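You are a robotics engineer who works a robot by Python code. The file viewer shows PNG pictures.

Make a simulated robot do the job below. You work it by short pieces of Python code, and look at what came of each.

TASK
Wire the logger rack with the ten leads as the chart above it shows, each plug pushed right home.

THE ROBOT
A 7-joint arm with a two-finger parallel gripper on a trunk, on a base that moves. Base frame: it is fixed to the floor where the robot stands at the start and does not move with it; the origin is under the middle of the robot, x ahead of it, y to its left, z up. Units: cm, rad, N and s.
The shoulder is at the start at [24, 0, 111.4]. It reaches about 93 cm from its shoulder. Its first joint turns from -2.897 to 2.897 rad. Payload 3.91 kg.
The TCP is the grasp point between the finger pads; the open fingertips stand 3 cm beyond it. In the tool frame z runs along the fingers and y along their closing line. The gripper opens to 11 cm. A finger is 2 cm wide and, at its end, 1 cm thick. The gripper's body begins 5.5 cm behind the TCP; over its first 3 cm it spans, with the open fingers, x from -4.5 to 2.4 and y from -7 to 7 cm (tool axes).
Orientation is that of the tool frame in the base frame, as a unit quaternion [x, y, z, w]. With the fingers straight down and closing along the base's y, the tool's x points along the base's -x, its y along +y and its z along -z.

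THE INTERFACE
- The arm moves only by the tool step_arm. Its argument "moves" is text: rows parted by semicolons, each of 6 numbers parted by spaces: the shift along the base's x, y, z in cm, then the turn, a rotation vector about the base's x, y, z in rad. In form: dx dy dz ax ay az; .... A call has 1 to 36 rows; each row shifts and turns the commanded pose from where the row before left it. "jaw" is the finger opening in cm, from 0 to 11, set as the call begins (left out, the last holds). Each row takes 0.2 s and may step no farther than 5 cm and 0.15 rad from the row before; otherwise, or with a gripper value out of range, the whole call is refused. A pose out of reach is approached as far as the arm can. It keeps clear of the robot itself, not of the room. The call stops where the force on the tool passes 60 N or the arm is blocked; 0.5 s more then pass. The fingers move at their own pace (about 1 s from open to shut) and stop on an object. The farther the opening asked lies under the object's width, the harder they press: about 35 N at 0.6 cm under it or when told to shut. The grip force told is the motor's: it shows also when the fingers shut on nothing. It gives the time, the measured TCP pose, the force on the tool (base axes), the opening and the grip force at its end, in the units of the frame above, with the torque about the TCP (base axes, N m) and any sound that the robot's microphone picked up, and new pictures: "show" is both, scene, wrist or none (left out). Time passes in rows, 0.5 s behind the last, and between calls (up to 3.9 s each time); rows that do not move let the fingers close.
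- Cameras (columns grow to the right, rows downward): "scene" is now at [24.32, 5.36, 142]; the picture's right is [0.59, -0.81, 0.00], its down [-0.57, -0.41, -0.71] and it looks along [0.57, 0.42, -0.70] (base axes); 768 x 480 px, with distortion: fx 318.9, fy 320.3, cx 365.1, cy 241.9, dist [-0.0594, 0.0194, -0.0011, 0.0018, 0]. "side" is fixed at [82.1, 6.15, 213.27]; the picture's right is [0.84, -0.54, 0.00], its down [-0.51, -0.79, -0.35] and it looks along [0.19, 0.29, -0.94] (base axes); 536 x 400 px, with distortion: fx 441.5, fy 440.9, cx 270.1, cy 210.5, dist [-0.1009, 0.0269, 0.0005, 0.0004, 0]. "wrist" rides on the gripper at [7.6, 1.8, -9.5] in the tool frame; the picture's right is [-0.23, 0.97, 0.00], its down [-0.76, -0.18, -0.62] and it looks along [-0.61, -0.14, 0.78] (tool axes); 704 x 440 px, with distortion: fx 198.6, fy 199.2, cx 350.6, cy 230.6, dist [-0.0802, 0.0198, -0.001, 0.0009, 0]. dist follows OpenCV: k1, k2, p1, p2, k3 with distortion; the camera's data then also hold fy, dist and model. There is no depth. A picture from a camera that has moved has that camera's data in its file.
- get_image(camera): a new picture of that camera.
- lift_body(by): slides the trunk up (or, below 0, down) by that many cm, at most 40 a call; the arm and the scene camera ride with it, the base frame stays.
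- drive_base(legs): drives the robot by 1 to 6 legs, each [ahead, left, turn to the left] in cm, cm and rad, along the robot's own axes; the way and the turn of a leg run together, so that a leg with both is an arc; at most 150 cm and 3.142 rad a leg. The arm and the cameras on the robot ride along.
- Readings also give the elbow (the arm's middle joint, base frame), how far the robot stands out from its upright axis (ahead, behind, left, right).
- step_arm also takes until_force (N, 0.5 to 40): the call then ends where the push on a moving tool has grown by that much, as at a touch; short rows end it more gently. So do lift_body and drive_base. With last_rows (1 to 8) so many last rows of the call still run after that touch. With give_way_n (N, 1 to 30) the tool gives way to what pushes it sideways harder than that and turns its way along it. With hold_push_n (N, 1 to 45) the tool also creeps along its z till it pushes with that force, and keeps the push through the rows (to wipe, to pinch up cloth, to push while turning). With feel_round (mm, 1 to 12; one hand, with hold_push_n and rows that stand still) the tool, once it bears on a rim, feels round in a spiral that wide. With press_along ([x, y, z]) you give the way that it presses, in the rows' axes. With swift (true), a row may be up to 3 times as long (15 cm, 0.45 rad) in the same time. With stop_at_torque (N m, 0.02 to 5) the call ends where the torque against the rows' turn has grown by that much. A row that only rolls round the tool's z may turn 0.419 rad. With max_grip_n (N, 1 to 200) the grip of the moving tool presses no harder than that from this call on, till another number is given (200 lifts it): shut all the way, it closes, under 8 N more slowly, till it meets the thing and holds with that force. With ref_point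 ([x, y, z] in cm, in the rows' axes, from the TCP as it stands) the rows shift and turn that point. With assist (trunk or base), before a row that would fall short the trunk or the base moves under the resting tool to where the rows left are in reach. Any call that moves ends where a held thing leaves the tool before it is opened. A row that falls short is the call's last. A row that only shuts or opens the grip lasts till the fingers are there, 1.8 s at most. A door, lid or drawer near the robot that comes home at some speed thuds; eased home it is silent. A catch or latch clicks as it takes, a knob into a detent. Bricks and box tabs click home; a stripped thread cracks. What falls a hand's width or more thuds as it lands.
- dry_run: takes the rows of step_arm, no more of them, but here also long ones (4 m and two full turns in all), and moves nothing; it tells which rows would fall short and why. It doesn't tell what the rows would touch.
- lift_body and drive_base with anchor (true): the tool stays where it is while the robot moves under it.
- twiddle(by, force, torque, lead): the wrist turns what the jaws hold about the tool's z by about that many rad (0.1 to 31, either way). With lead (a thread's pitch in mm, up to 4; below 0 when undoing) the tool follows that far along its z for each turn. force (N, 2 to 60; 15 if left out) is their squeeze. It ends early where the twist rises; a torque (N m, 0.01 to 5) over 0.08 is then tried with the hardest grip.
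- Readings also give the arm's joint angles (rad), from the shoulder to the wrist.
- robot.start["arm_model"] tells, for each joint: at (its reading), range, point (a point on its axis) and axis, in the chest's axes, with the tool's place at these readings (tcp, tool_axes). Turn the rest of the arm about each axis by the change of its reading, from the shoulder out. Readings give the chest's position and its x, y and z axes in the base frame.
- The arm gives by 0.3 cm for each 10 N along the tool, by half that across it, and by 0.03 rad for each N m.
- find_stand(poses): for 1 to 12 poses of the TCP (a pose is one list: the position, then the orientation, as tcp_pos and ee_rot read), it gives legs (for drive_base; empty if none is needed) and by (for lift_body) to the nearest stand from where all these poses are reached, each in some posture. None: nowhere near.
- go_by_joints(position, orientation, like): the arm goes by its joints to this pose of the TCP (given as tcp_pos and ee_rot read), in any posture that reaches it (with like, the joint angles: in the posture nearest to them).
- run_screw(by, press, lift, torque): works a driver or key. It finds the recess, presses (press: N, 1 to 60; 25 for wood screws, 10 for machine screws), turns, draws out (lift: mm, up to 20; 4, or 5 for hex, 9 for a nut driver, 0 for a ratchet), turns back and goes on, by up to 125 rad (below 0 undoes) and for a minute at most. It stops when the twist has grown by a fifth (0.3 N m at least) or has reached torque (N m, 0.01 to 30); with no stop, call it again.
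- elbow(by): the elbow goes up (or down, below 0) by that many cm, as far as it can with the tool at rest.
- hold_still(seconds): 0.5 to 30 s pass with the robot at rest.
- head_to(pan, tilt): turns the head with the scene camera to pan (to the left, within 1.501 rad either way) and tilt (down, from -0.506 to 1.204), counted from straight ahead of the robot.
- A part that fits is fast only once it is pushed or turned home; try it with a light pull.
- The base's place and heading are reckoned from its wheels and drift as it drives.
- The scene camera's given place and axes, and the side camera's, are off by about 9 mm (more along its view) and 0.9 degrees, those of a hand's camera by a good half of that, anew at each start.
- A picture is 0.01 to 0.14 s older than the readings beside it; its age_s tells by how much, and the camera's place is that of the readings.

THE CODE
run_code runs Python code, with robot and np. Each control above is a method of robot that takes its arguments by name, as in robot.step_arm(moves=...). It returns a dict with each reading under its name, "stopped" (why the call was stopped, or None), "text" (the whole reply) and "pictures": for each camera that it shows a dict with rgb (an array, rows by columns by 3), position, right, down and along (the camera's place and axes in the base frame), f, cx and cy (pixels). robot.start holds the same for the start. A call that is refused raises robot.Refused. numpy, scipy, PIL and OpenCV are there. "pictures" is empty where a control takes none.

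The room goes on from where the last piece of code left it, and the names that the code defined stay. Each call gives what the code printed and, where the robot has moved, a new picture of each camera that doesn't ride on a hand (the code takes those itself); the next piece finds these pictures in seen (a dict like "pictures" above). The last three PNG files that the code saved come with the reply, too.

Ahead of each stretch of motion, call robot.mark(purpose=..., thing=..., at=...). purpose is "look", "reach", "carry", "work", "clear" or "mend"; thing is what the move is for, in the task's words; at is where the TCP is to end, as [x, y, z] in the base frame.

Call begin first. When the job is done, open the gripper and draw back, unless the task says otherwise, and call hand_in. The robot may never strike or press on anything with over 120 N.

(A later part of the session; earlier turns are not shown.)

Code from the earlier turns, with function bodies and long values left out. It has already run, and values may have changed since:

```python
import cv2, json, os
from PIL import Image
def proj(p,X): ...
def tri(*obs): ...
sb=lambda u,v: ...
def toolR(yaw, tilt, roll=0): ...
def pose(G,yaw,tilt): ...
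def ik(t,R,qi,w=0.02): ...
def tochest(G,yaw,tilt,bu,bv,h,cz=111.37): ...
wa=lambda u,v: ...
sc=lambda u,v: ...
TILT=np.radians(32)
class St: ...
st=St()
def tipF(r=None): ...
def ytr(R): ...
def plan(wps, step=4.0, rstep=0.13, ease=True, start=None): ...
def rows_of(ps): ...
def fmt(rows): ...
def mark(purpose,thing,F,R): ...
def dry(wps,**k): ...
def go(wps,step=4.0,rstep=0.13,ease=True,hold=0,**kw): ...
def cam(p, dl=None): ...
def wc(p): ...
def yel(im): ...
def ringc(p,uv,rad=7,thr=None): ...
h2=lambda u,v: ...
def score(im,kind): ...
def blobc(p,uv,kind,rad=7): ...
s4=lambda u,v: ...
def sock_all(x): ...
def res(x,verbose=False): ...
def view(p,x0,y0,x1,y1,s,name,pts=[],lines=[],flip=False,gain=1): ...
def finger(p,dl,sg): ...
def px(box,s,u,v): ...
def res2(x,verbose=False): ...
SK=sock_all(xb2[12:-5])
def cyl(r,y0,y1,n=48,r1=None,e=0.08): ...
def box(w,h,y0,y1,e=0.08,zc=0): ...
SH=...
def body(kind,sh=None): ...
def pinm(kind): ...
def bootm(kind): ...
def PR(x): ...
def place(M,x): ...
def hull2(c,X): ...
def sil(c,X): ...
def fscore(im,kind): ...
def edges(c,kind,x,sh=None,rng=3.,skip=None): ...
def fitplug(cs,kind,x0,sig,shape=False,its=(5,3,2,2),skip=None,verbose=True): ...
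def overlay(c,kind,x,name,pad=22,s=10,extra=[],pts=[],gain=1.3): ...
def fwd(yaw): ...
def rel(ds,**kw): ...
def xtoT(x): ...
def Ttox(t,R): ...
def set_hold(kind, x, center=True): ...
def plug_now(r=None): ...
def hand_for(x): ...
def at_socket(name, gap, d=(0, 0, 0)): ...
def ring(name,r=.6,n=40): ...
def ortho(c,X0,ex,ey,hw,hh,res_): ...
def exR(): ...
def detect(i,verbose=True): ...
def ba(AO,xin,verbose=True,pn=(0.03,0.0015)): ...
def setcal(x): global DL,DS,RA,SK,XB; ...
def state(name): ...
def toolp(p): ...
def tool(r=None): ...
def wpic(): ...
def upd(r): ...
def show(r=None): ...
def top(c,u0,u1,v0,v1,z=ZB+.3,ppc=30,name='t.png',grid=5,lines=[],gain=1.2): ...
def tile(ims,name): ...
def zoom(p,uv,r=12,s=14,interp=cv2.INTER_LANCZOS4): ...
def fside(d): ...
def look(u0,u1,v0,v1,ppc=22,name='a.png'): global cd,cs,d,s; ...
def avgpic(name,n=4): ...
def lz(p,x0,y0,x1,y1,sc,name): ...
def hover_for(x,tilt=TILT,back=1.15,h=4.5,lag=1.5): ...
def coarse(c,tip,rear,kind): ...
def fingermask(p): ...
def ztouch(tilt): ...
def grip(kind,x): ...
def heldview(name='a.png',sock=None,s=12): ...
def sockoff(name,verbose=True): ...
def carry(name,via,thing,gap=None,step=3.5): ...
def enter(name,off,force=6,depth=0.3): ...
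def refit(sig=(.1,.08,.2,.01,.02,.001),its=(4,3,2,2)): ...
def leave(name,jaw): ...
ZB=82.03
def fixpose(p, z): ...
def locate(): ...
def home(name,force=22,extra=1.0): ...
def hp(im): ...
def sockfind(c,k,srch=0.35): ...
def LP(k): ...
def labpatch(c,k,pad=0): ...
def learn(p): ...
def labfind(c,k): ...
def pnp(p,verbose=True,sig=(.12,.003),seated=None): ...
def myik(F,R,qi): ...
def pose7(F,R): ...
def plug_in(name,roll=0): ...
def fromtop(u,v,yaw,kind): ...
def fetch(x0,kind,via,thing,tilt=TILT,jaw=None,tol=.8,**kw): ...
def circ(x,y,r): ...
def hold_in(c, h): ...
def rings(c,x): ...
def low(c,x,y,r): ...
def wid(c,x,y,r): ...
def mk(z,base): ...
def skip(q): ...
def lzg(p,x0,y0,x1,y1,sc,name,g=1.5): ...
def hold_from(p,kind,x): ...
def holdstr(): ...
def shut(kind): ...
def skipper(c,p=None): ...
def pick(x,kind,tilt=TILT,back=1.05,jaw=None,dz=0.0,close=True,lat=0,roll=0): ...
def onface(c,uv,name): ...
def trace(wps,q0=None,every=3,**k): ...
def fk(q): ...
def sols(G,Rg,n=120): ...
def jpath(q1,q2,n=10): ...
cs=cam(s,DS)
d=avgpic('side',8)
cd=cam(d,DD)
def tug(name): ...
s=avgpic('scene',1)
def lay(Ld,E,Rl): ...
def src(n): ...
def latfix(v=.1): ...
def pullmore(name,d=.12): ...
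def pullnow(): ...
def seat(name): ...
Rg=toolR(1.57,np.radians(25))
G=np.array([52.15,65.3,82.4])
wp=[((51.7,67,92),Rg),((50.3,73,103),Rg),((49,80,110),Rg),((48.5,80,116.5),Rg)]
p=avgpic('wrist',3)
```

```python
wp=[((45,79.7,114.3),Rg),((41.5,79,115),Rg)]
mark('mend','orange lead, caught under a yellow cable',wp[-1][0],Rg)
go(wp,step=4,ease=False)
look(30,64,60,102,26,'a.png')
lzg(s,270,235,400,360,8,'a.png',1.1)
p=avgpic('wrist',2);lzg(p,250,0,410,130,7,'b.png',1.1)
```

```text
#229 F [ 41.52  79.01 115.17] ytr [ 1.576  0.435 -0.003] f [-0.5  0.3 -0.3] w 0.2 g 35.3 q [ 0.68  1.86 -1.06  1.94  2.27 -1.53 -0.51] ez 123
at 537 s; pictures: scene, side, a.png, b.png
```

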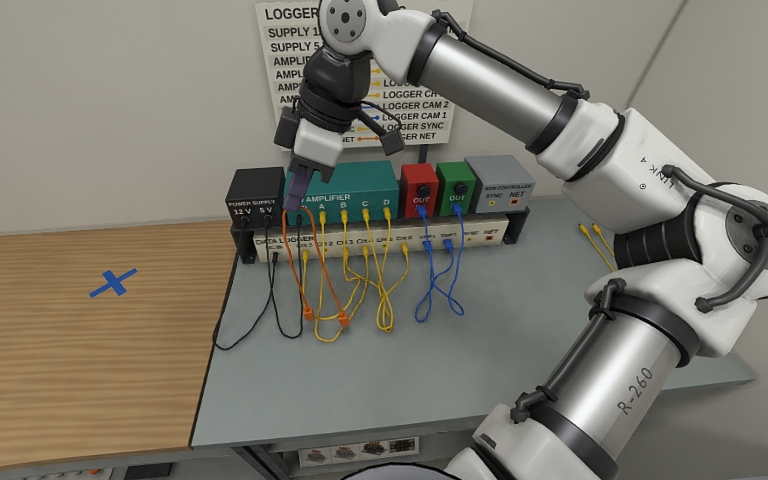

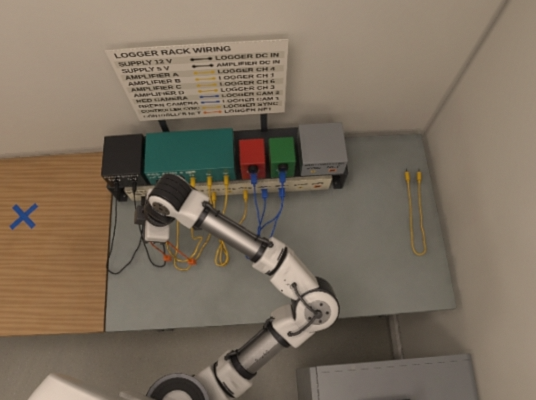

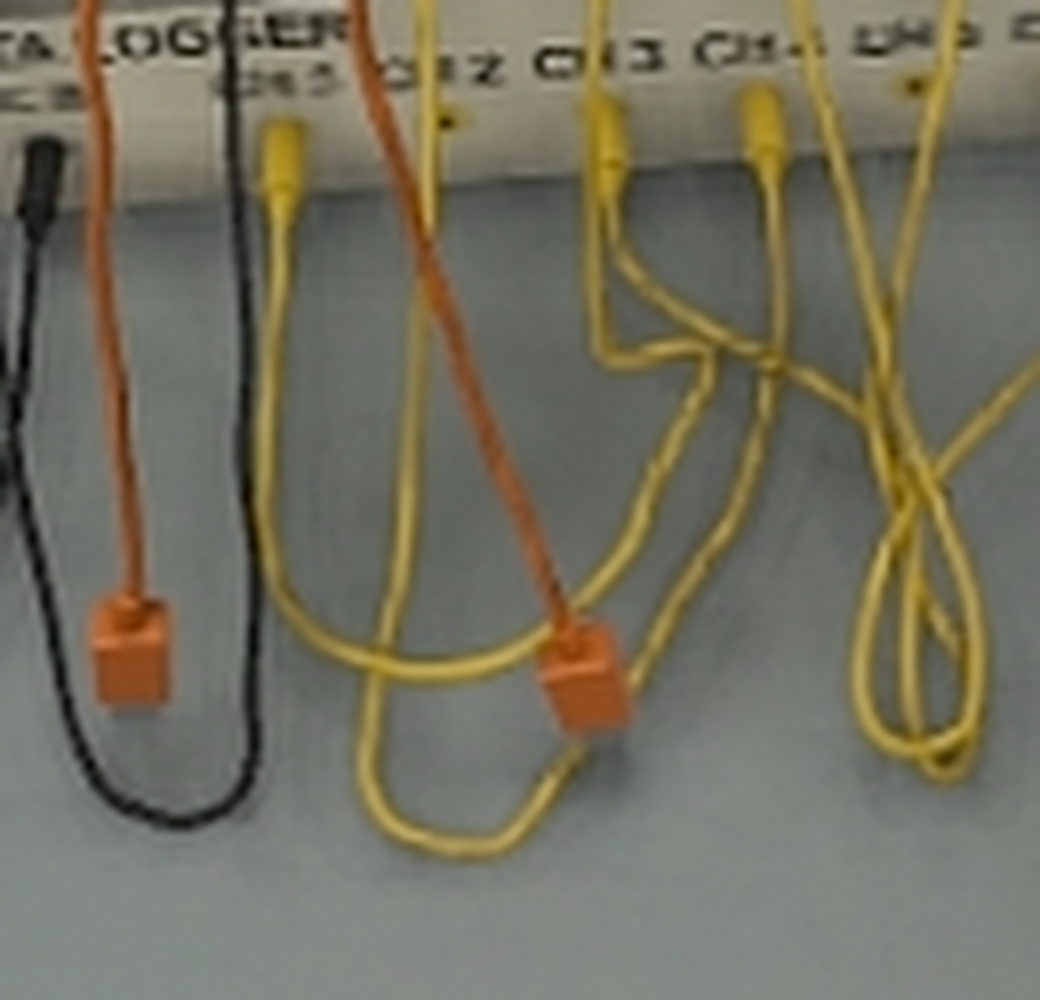

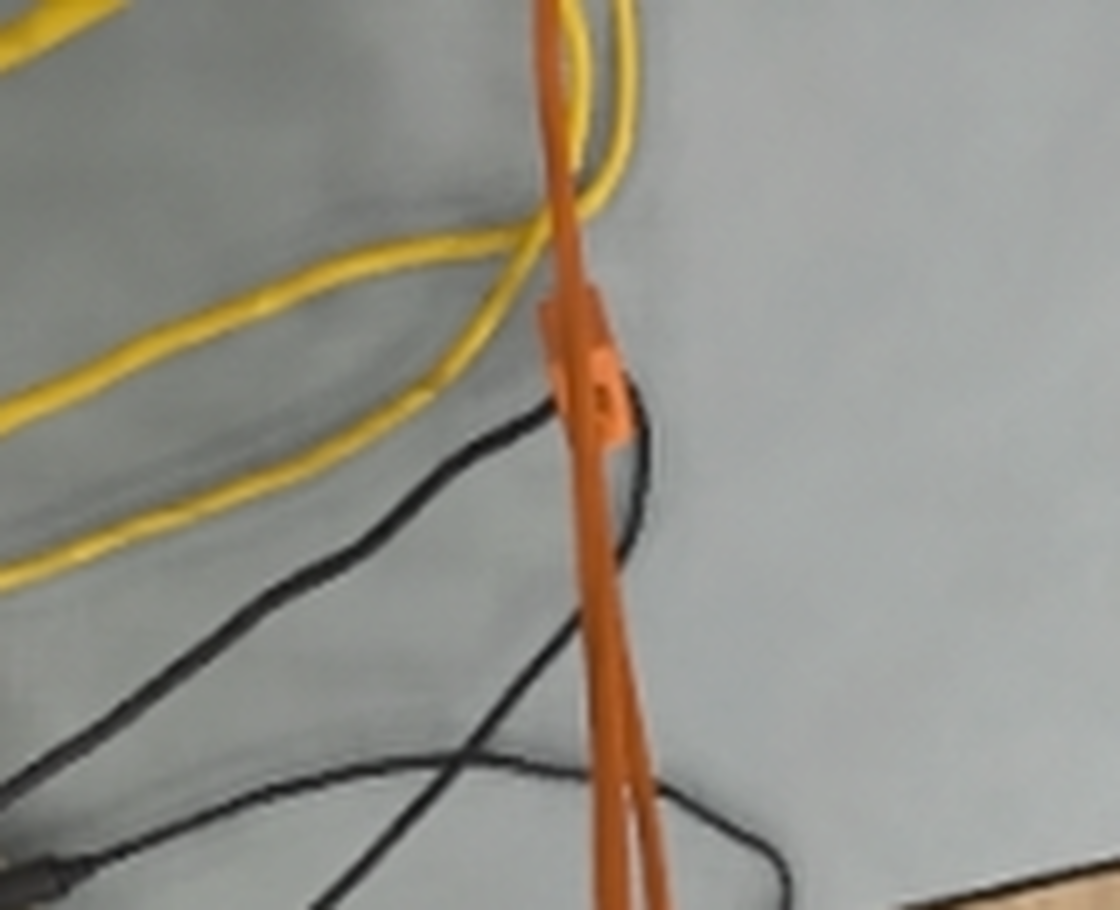

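```python
Ld=np.array([102,86,113.]);E=np.array([87,65.5,82.7]);Rl=toolR(.94,np.radians(12),-.22);Re=toolR(.94,np.radians(18),0)
wp=[((43,72,119),Rg),((55,68.5,119.5),toolR(1.45,.4)),((85,71,119),toolR(1.1,.28,-.12)),(Ld+[0,0,4],Rl)]
wl=lay(Ld,E,Rl);wl=wl[:2]+[(w[0],Re) for w in wl[2:]]
print(dry(wp,step=3.5),'|',dry(wp+wl,step=4.9,ease=False));trace(wp+wl,every=5)
if dry(wp,step=3.5)=='every row is in reach':
    mark('carry','orange lead',E,Re);go(wp,step=3.5)
```

```text
every row is in reach | every row is in reach
0 [ 41.5  79.  115.2] 1.58 [ 0.68  1.86 -1.06  1.94  2.27 -1.53 -0.52] 0.0
5 [ 51.7  69.5 119.4] 1.48 [ 1.01  1.79 -0.8   2.07  2.43 -1.73 -0.48] 0.0
10 [ 71.2  69.9 119.2] 1.26 [ 1.25  1.69 -0.8   1.85  2.2  -1.98 -0.75] 0.0
15 [ 89.4  74.9 118.5] 1.06 [ 1.23  1.75 -0.95  1.39  1.86 -1.97 -1.13] 0.0
20 [101.9  85.9 114.2] 0.94 [ 0.87  1.82 -1.16  0.66  1.6  -1.79 -1.49] 0.0
25 [94.7 76.  99.3] 0.94 [ 1.32  1.48 -1.19  1.51  1.63 -1.72 -1.15] 0.0
30 [87.5 66.2 84. ] 0.94 [ 1.63  1.21 -1.42  1.86  1.55 -1.68 -1.12] 0.0
#230 F [102.22  85.9  117.1 ] ytr [ 0.942  0.212 -0.213] f [-0.3  0.6  0.2] w 0.21 g 35.0 q [ 0.78  1.93 -1.32  0.44  1.73 -1.8  -1.59] ez 125
at 543 s; pictures: scene, side
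```

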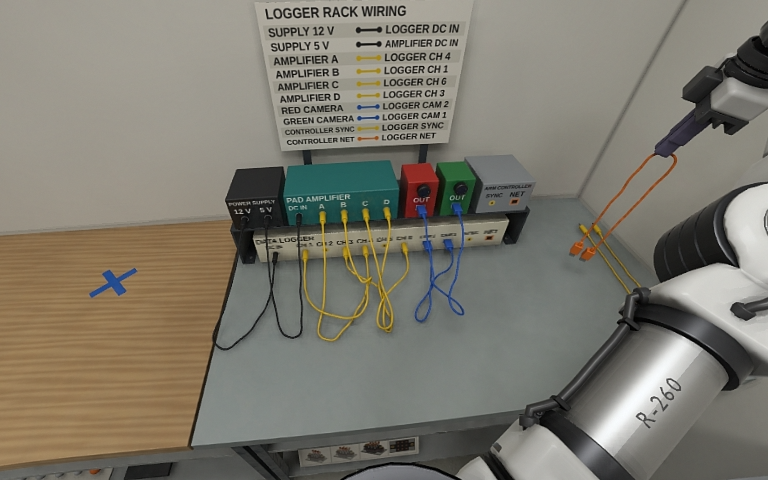

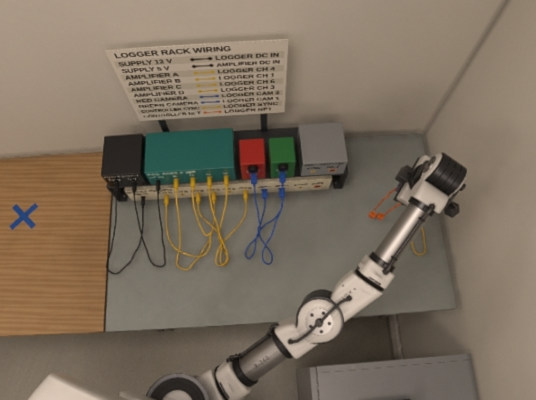

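```python
ims=[]
for i in range(6):
    r=robot.get_image(camera='scene');a=r['pictures']['scene'];ims.append(lzg(a,530,210,630,310,4,None,1))
Image.fromarray(np.vstack([np.hstack(ims[:3]),np.hstack(ims[3:])])).save('a.png')
p=avgpic('wrist',1);lzg(p,0,0,704,440,2,'b.png',1.1)
```

```text
at 551 s; pictures: a.png, b.png
```

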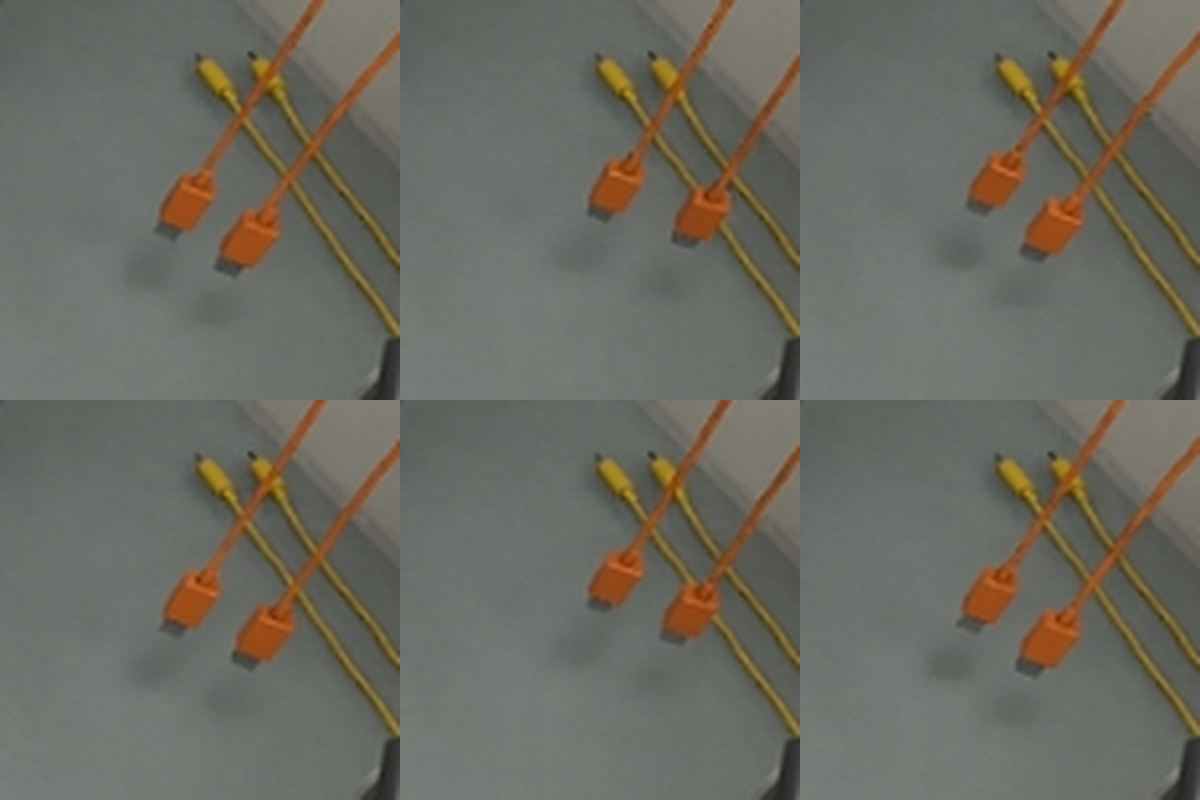

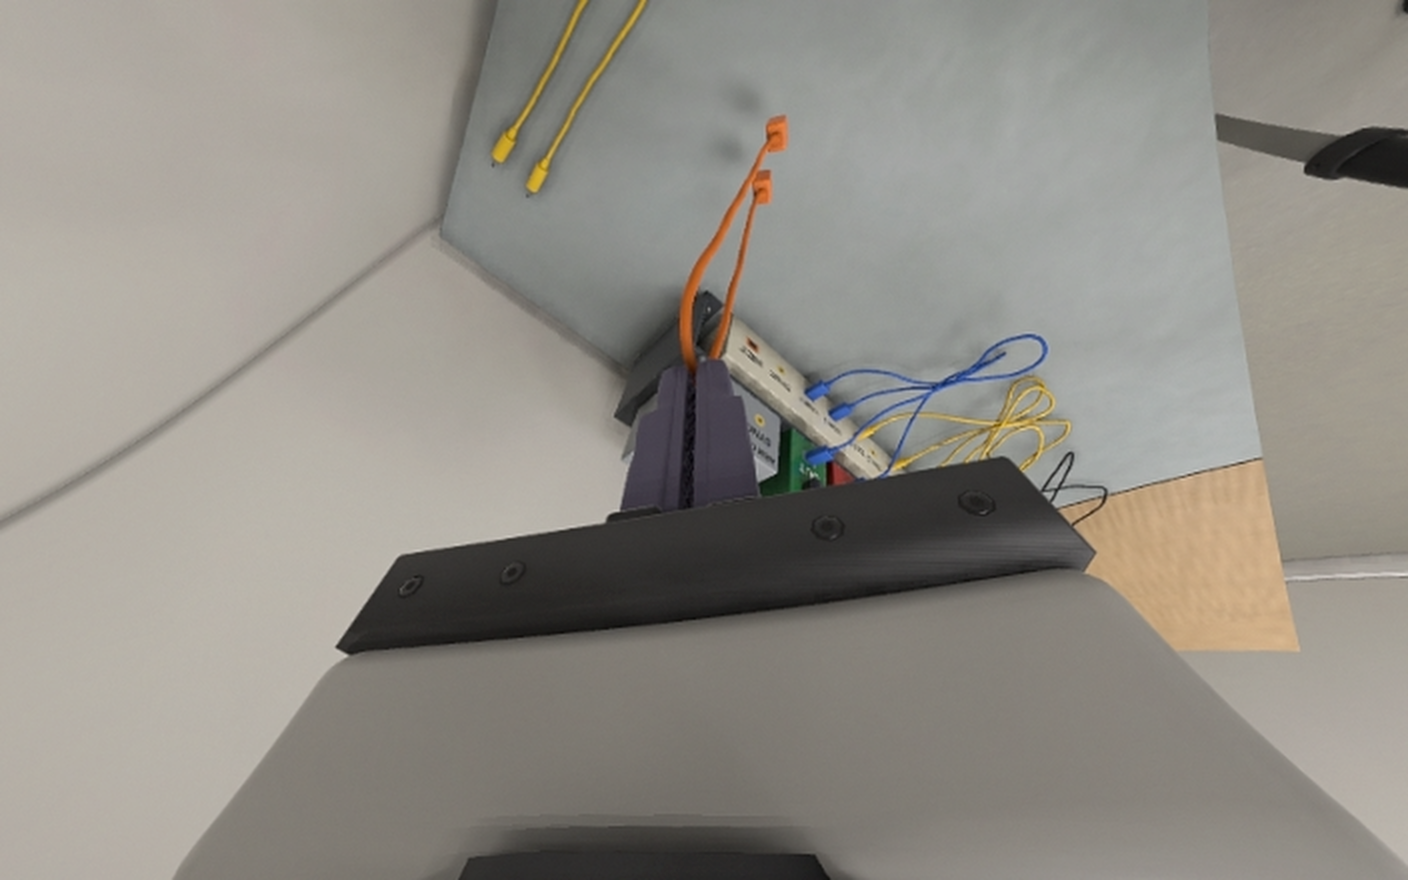

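```python
wl[0]=(Ld+[-.5,-.7,.3],Rl)
mark('carry','orange lead',E,Re)
go(wl,step=2.8)
mark('clear','orange lead',E,Re)
rel([[0,0,0]],jaw=2.4)
look(76,124,58,104,22,'a.png')
top(cd,76,124,58,104,ppc=22,name='b.png')
```

```text
#231 F [87.02 65.46 82.39] ytr [ 0.937  0.318 -0.004] f [ 0.5 -0.2  0.3] w 0.2 g 35.0 q [ 1.67  1.36 -1.57  1.88  1.65 -1.5  -1.13] ez 103 
#232 F [87.03 65.47 82.38] ytr [ 0.938  0.318 -0.004] f [ 0.4 -0.   0.3] w 2.36 g 0.1 q [ 1.67  1.36 -1.57  1.88  1.65 -1.5  -1.13] ez 103
at 557 s; pictures: scene, side, a.png, b.png
```

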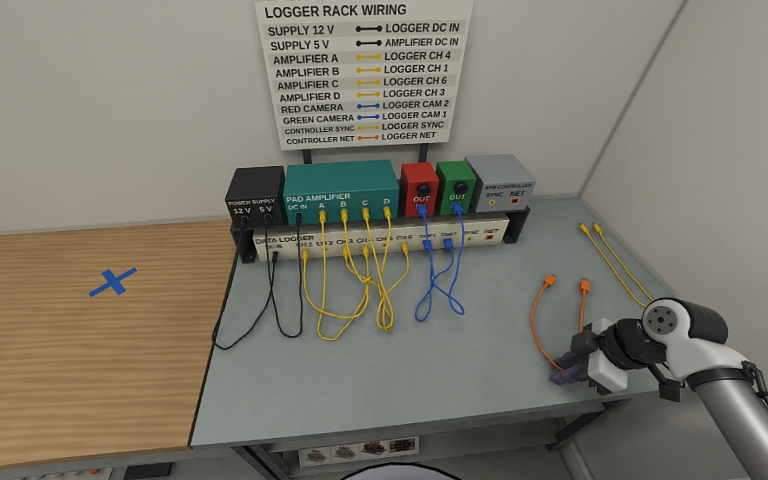

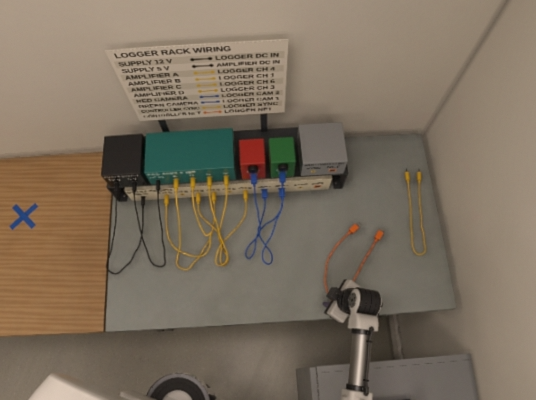

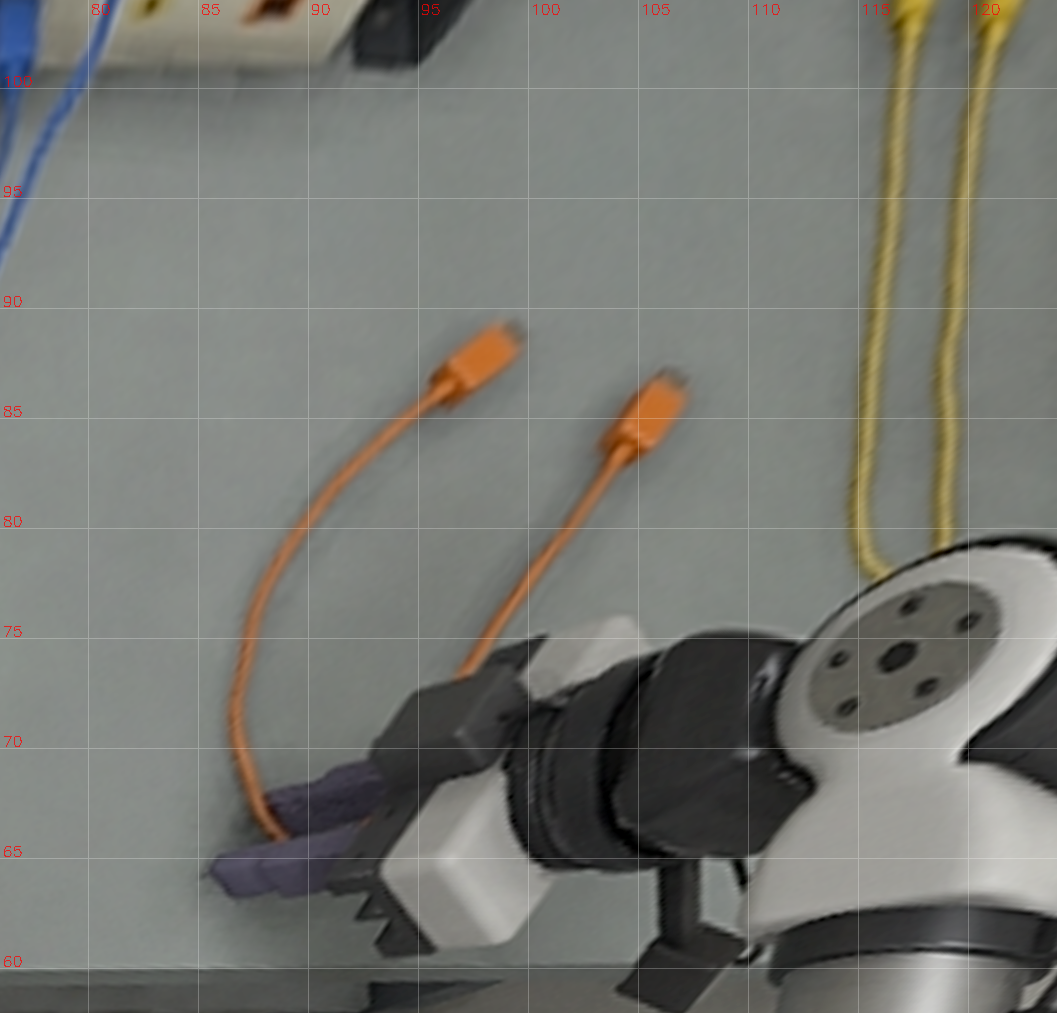

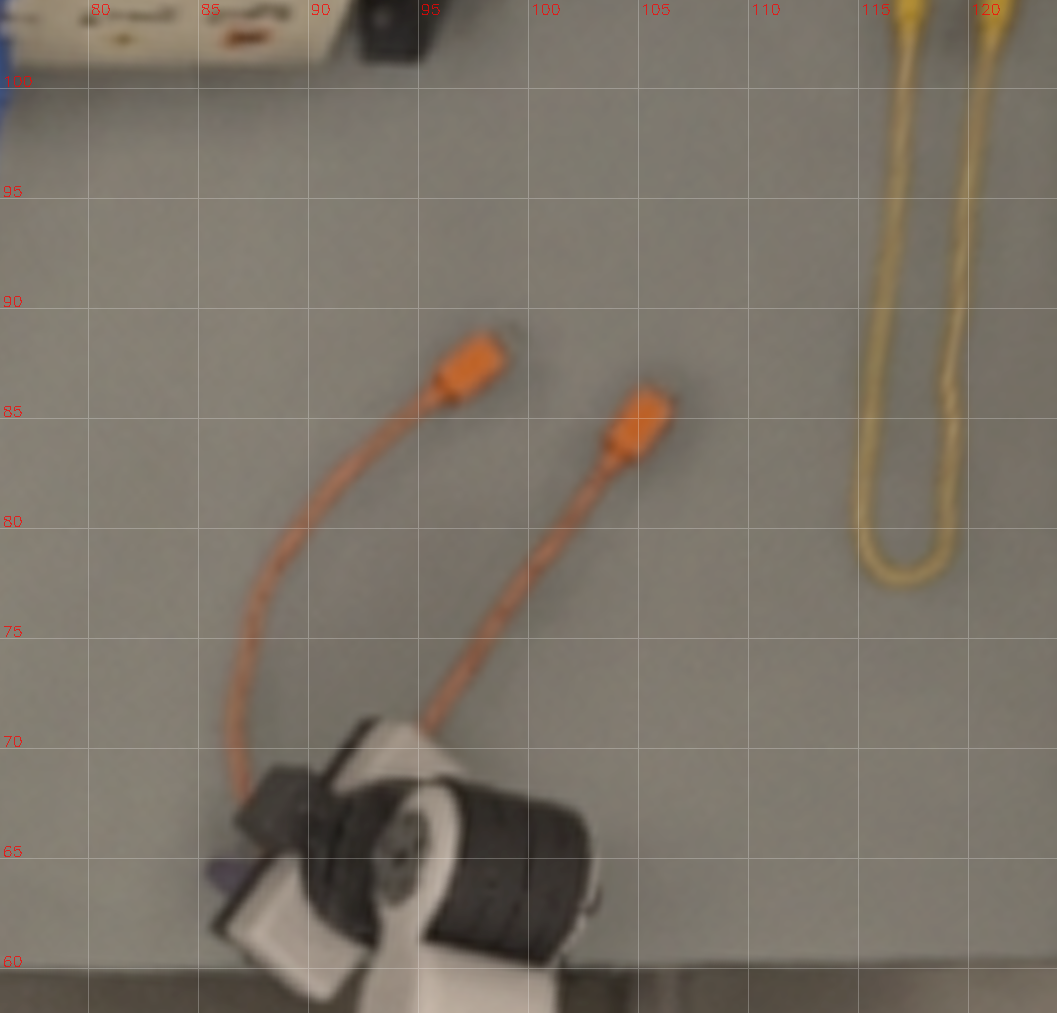

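```python
x0=fromtop(97.3,87.25,-.86,'o')
wp=[((87,65.7,87),Re),((90,74,90),toolR(.1,.45))]
x=fetch(x0,'o',wp,'orange lead, plug for LOGGER NET',jaw=3.2)
st.p=avgpic('wrist',4);c=wc(st.p)
z=fitplug([c],'o',x,np.array((0.4,0.4,0.03,0.15,0.01,0.01)),shape=True)
lzg(st.p,290,90,410,210,9,'a.png',1.1)
```

```text
#233 F [96.15 86.52 87.32] ytr [-0.863  0.559  0.001] f [-0.9  0.6 -0.3] w 3.16 g 0.1 q [ 1.22  1.39 -1.52  1.68  0.94 -1.31  0.96] ez 105 
   pnp NET LNET lnet* [-0.   -0.04 -0.11] sd [0.04 0.05 0.04] res 0.16
fit [98.146 88.217 82.73  -0.813 -0.002  0.007] n [85] med 0.23
fit [98.064 88.132 82.73  -0.814 -0.002  0.006  1.759  1.429  2.672] n [91] med 0.09
at 560 s; pictures: scene, side, b.png, a.png
```

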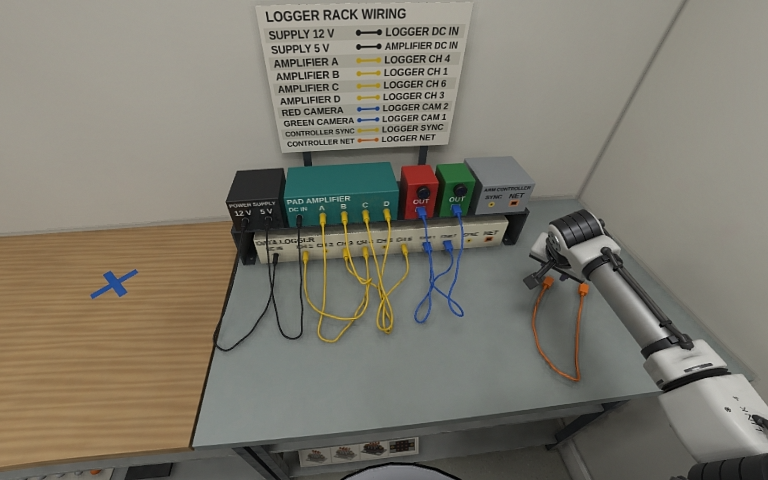

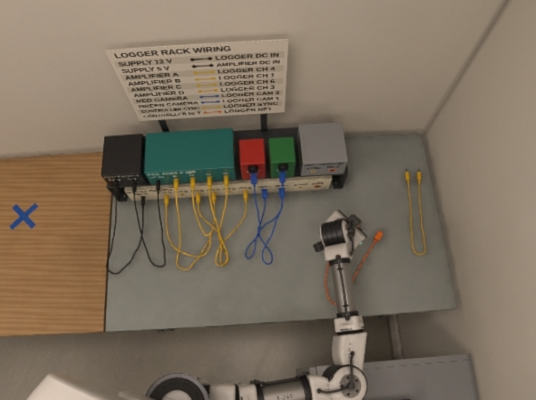

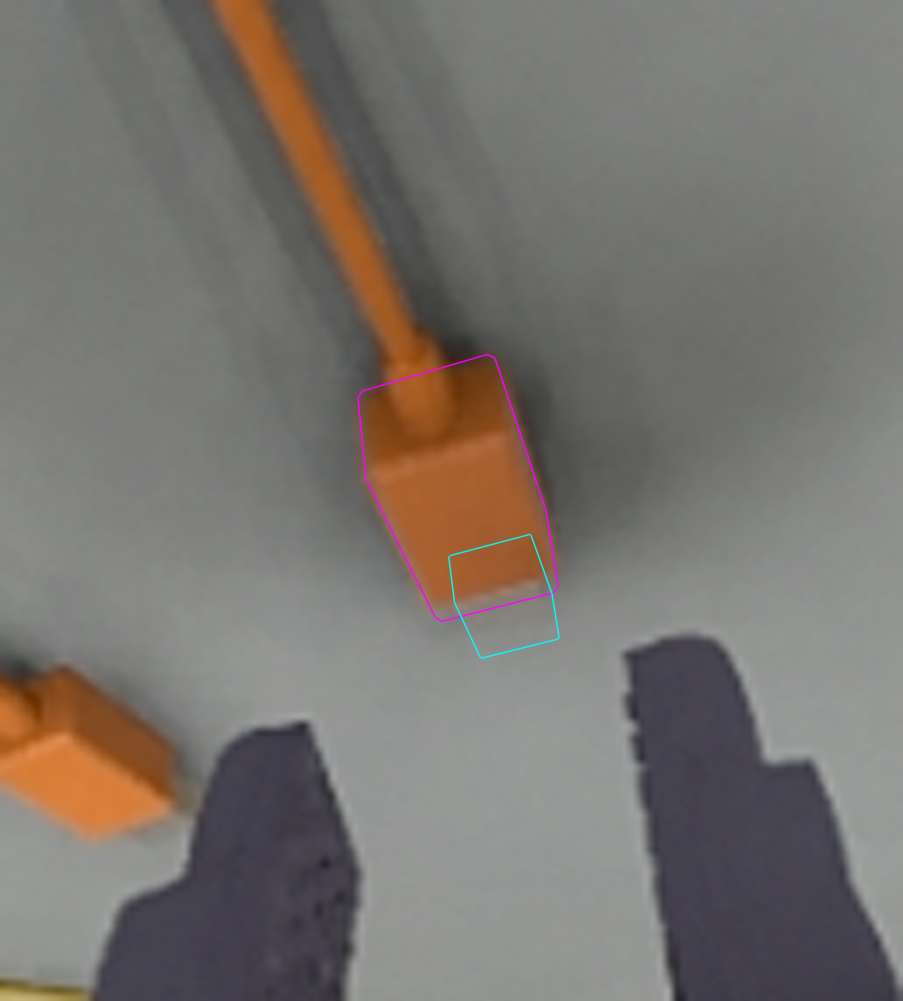

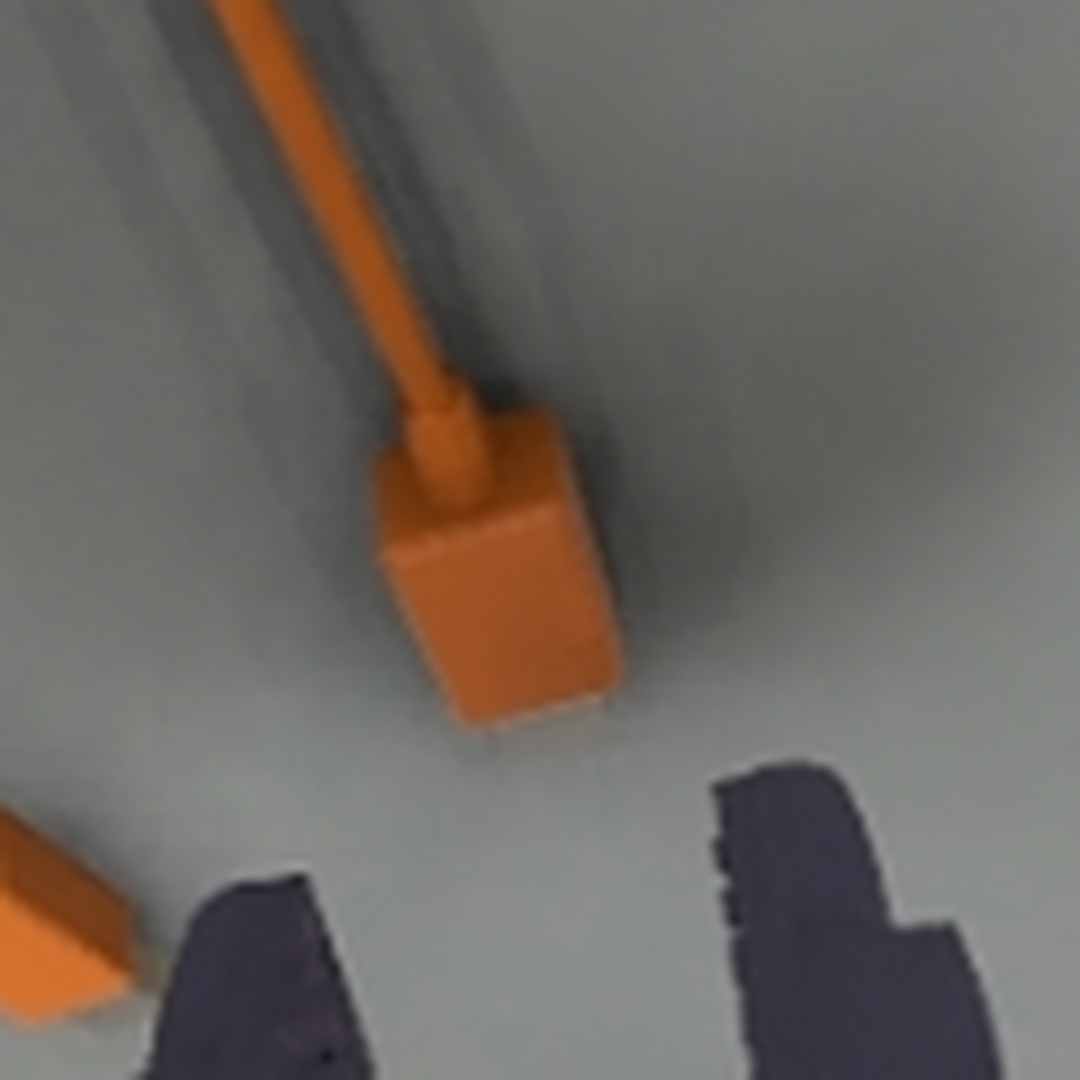

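```python
SH['o'].update(w=1.76,h=1.43,L=2.67,pin=1.1)
x=z[:6].copy();x[2]=ZB+.715
x=fitplug([c],'o',x,np.array((0.3,0.3,0.02,0.1,0.01,0.01)))
x2=fitplug([c],'o',fromtop(105,84.7,-.6,'o'),np.array((0.4,0.4,0.02,0.15,0.01,0.01)),its=(7,4,3,2))
def enh(p,x0,y0,x1,y1,sc,lines,lo=90,hi=160):
    im=cv2.resize(p['rgb'][y0:y1,x0:x1].astype(np.float32),None,fx=sc,fy=sc,interpolation=cv2.INTER_LANCZOS4);im=np.clip((im-lo)/(hi-lo)*255,0,255).astype(np.uint8).copy()
    for L,col in lines: cv2.polylines(im,[np.round((L-[x0,y0]+.5)*sc).astype(np.int32)],True,col,1,cv2.LINE_AA)
    return im
st.p=avgpic('wrist',8);c=wc(st.p)
A=enh(st.p,330,150,375,190,14,[(sil(c,place(pinm('o'),x)),(0,255,255))]);Bm=enh(st.p,280,175,325,215,14,[(sil(c,place(pinm('o'),x2)),(0,255,255))])
Image.fromarray(np.hstack([A,Bm])).save('a.png')
lzg(st.p,0,0,704,440,2,'b.png',1.1)
```

```text
fit [98.049 88.121 82.744 -0.815 -0.002  0.006] n [91] med 0.09
fit [105.451  85.378  82.742  -0.633   0.002   0.001] n [72] med 0.16
at 560 s; pictures: a.png, b.png
```

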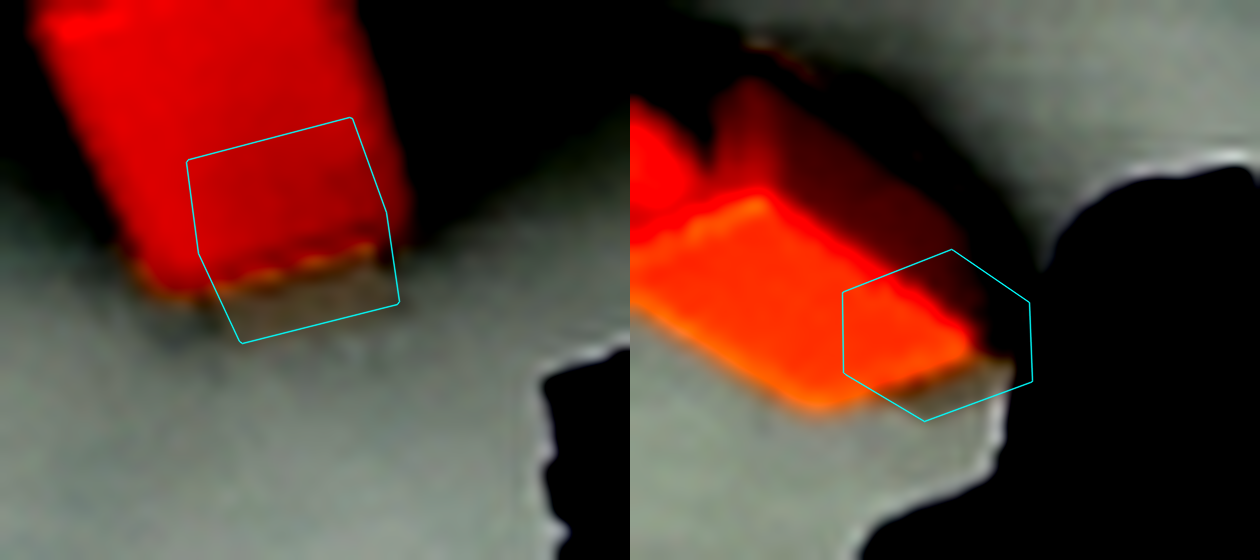

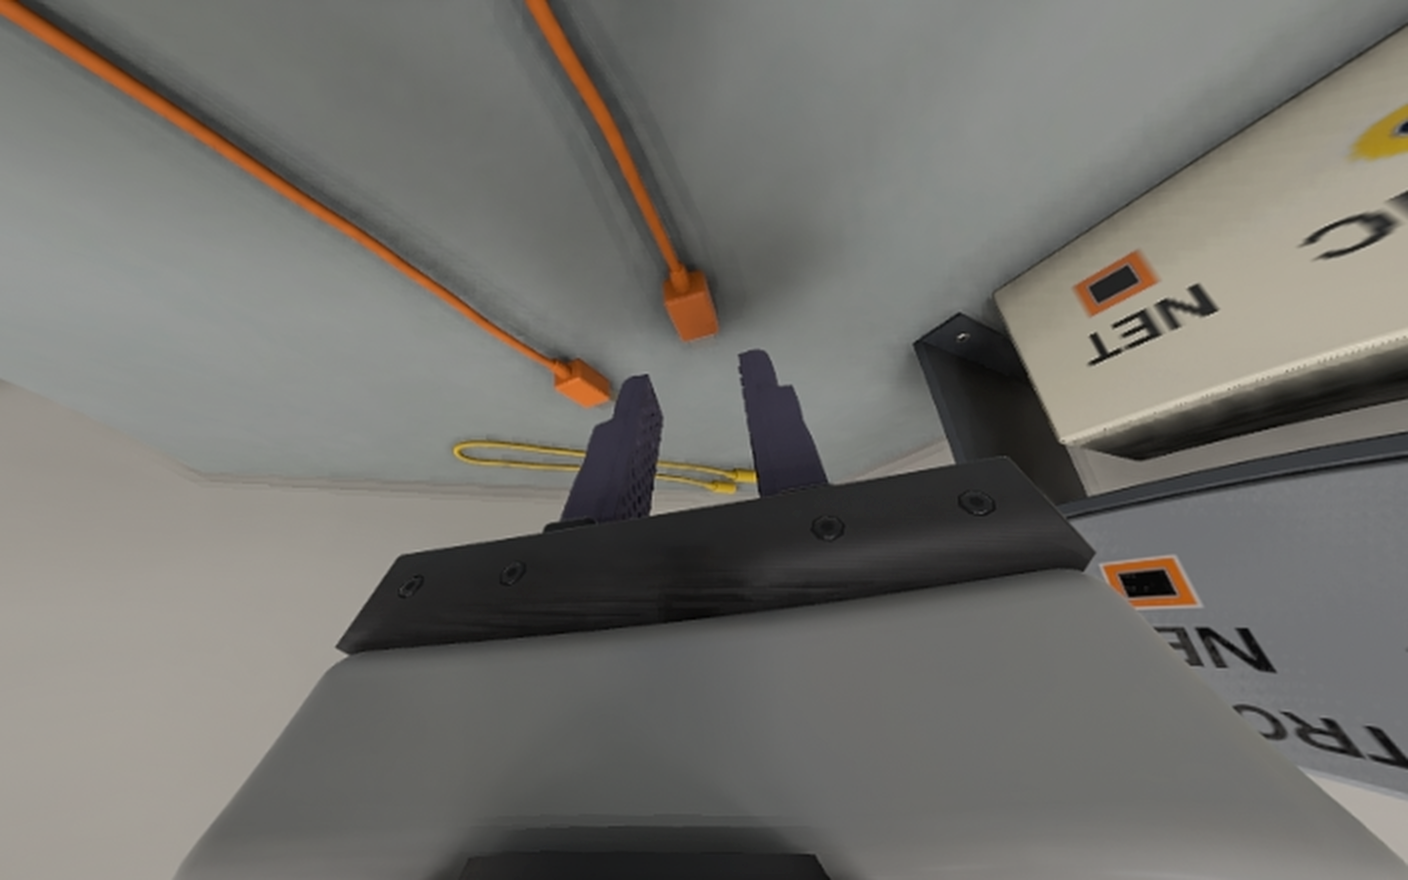

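```python
SH['o']['pin']=1.15
pick(x,'o')
assert 1.55<st.r['width']<1.85
via=[((96.5,87.3,86),toolR(-.75,TILT)),((90.5,90.5,86.3),toolR(-.3,TILT))]
carry('LNET',via,'orange lead, LOGGER NET')
locate();refit();print(holdstr());state('LNET');heldview('a.png','LNET')
```

```text
#234 F [97.42 87.4  82.43] ytr [-0.812  0.557 -0.   ] f [0.3 0.4 0.8] w 3.16 g 0.1 q [ 1.2   1.33 -1.57  1.6   0.91 -1.21  0.89] ez 103 ['stopped in row 6: the force on the tool changed by as much a']
fit [98.137 88.047 82.633 -0.833 -0.004  0.004] n [102] med 0.23
#235 F [97.43 87.4  82.45] ytr [-0.812  0.557 -0.   ] f [ 0.3 -0.   0.7] w 1.67 g 35.3 q [ 1.2   1.33 -1.57  1.6   0.91 -1.21  0.89] ez 103 
   hold [0.   0.96 0.2 ]
#236 F [86.68 98.23 84.87] ytr [0.005 0.559 0.   ] f [ 0.4 -0.3 -0.6] w 1.67 g 35.2 q [ 1.    1.34 -1.48  1.43  1.32 -1.07  0.01] ez 104 
   plug-socket: du -0.135 gap 1.938 dz 0.042 ang [-0.005 -0.002  0.   ]
   pnp cam1* cam2* LSYNC lsync* [-0.06 -0.13 -0.08] sd [0.02 0.06 0.03] res 0.13
   refit delta [ 0.075  0.017 -0.002  0.004 -0.007  0.   ]
[0.08 0.98 0.2 ]
   plug-socket: du -0.126 gap 2.055 dz -0.036 ang [-0.001 -0.008 -0.   ]
at 566 s; pictures: scene, side, a.png
```

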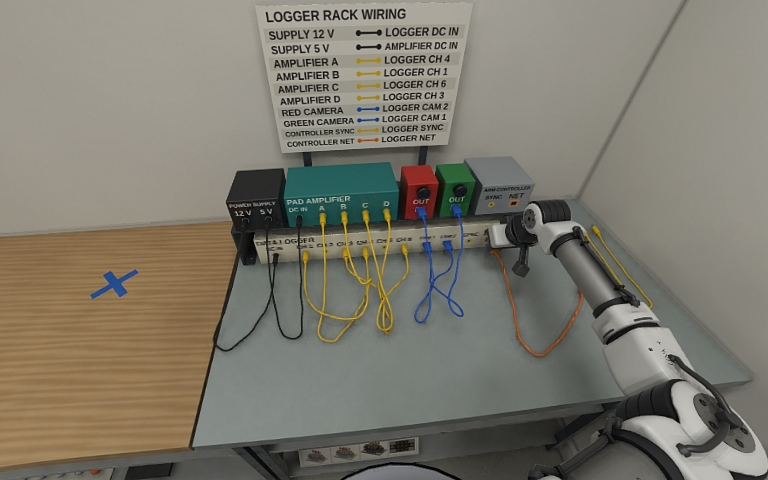

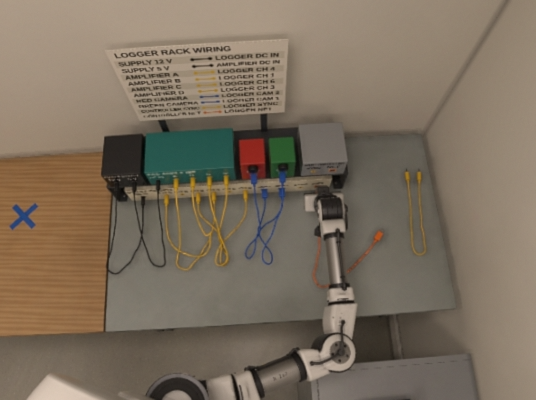

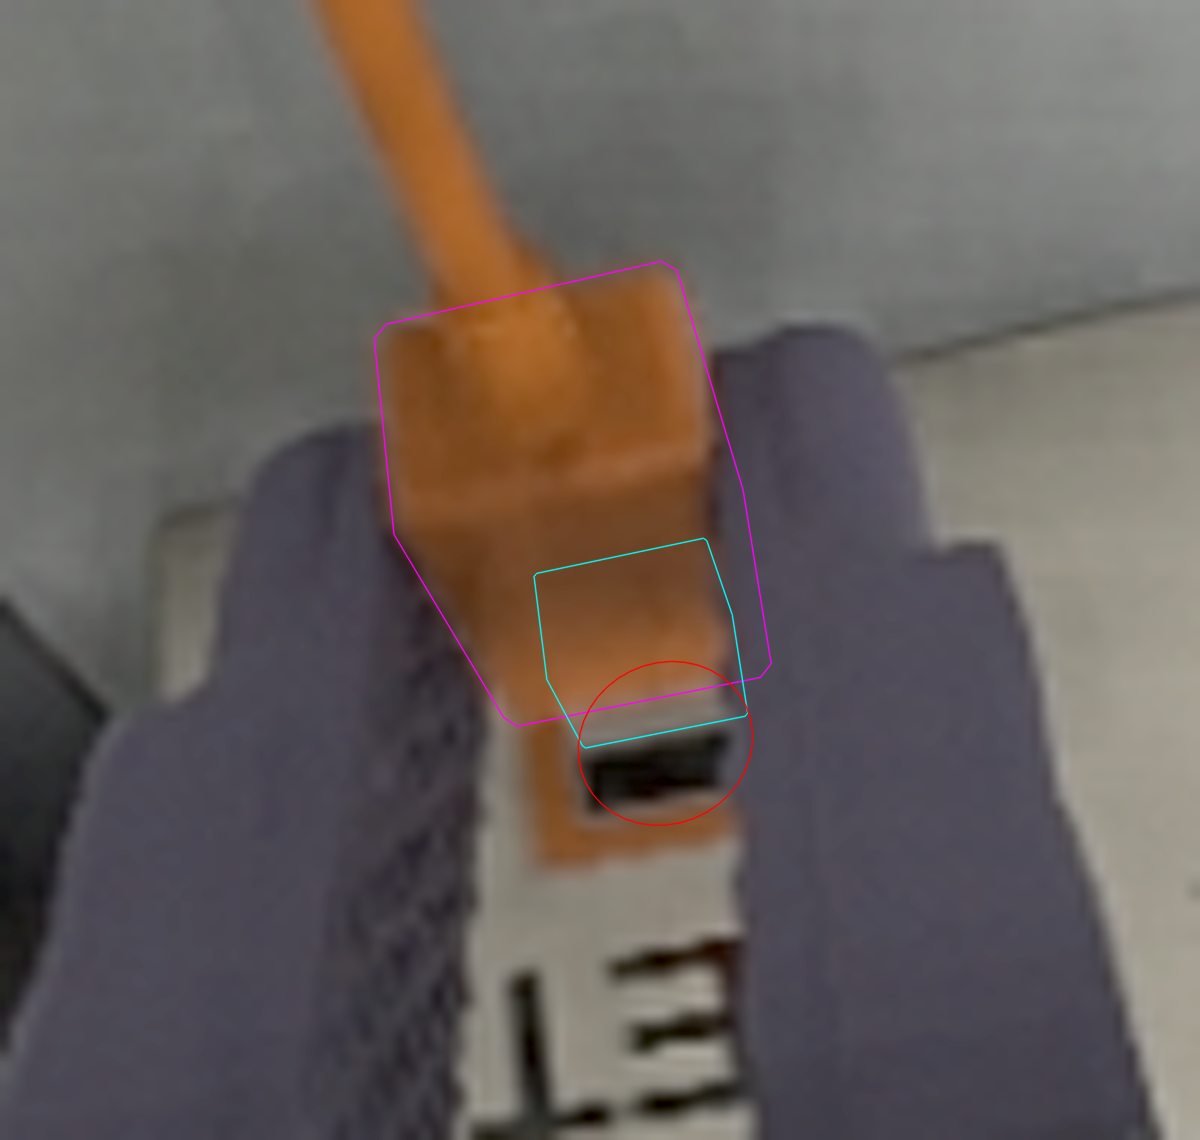

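```python
def rect(name,w,h): return SK[name]+np.array([exR()*a*w/2+np.array([0,0,b*h/2]) for a,b in [(-1,-1),(1,-1),(1,1),(-1,1)]])
def sockview(name,png):
    c=wc(st.p);x=plug_now()
    return view(c,335,195,375,235,24,png,lines=[(sil(c,place(pinm('o'),x)),(0,255,255))]+[(np.vstack([proj(c,rect(name,w,h)),proj(c,rect(name,w,h))[:1]]),(255,0,0)) for w,h in [(1.2,.85),(1.95,1.6)]],gain=1.4)
st.p=avgpic('wrist',5);sockview('LNET','a.png')
```

```text
at 566 s; pictures: a.png
```

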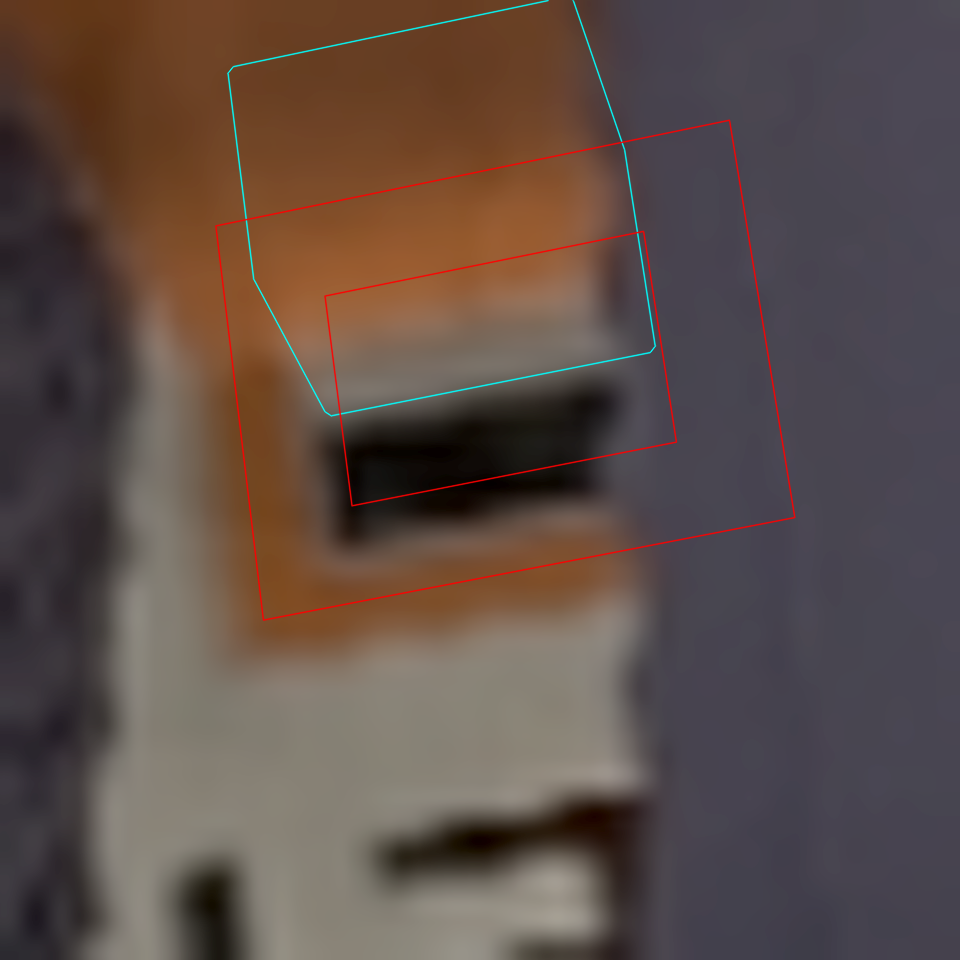

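```python
def face(c,name,half=1.6,ppc=150):
    n=int(2*half*ppc);a=(np.arange(n)+.5)/ppc-half;U,Z=np.meshgrid(a,-a)
    X=SK[name]+U[...,None]*exR()+Z[...,None]*np.array([0,0,1.]);uv=proj(c,X.reshape(-1,3)).reshape(n,n,2).astype(np.float32)
    im=cv2.remap(c['rgb'],uv[...,0],uv[...,1],cv2.INTER_CUBIC).copy();im=np.clip(im*1.3,0,255).astype(np.uint8)
    for t in np.arange(-1.5,1.51,.5):
        k=int((t+half)*ppc);col=(255,0,0) if abs(t)<.01 else (0,255,255)
        cv2.line(im,(k,0),(k,n),col,1);cv2.line(im,(0,k),(n,k),col,1)
    return im
cp=wc(st.ppre);cn=wc(st.p)
Image.fromarray(np.hstack([face(cp,'LNET'),face(cp,'NET'),face(cn,'LNET')])).save('a.png')
Image.fromarray(np.hstack([face(cn,'LSYNC'),face(cn,'CAM2')])).save('b.png')
```

```text
at 566 s; pictures: a.png, b.png
```

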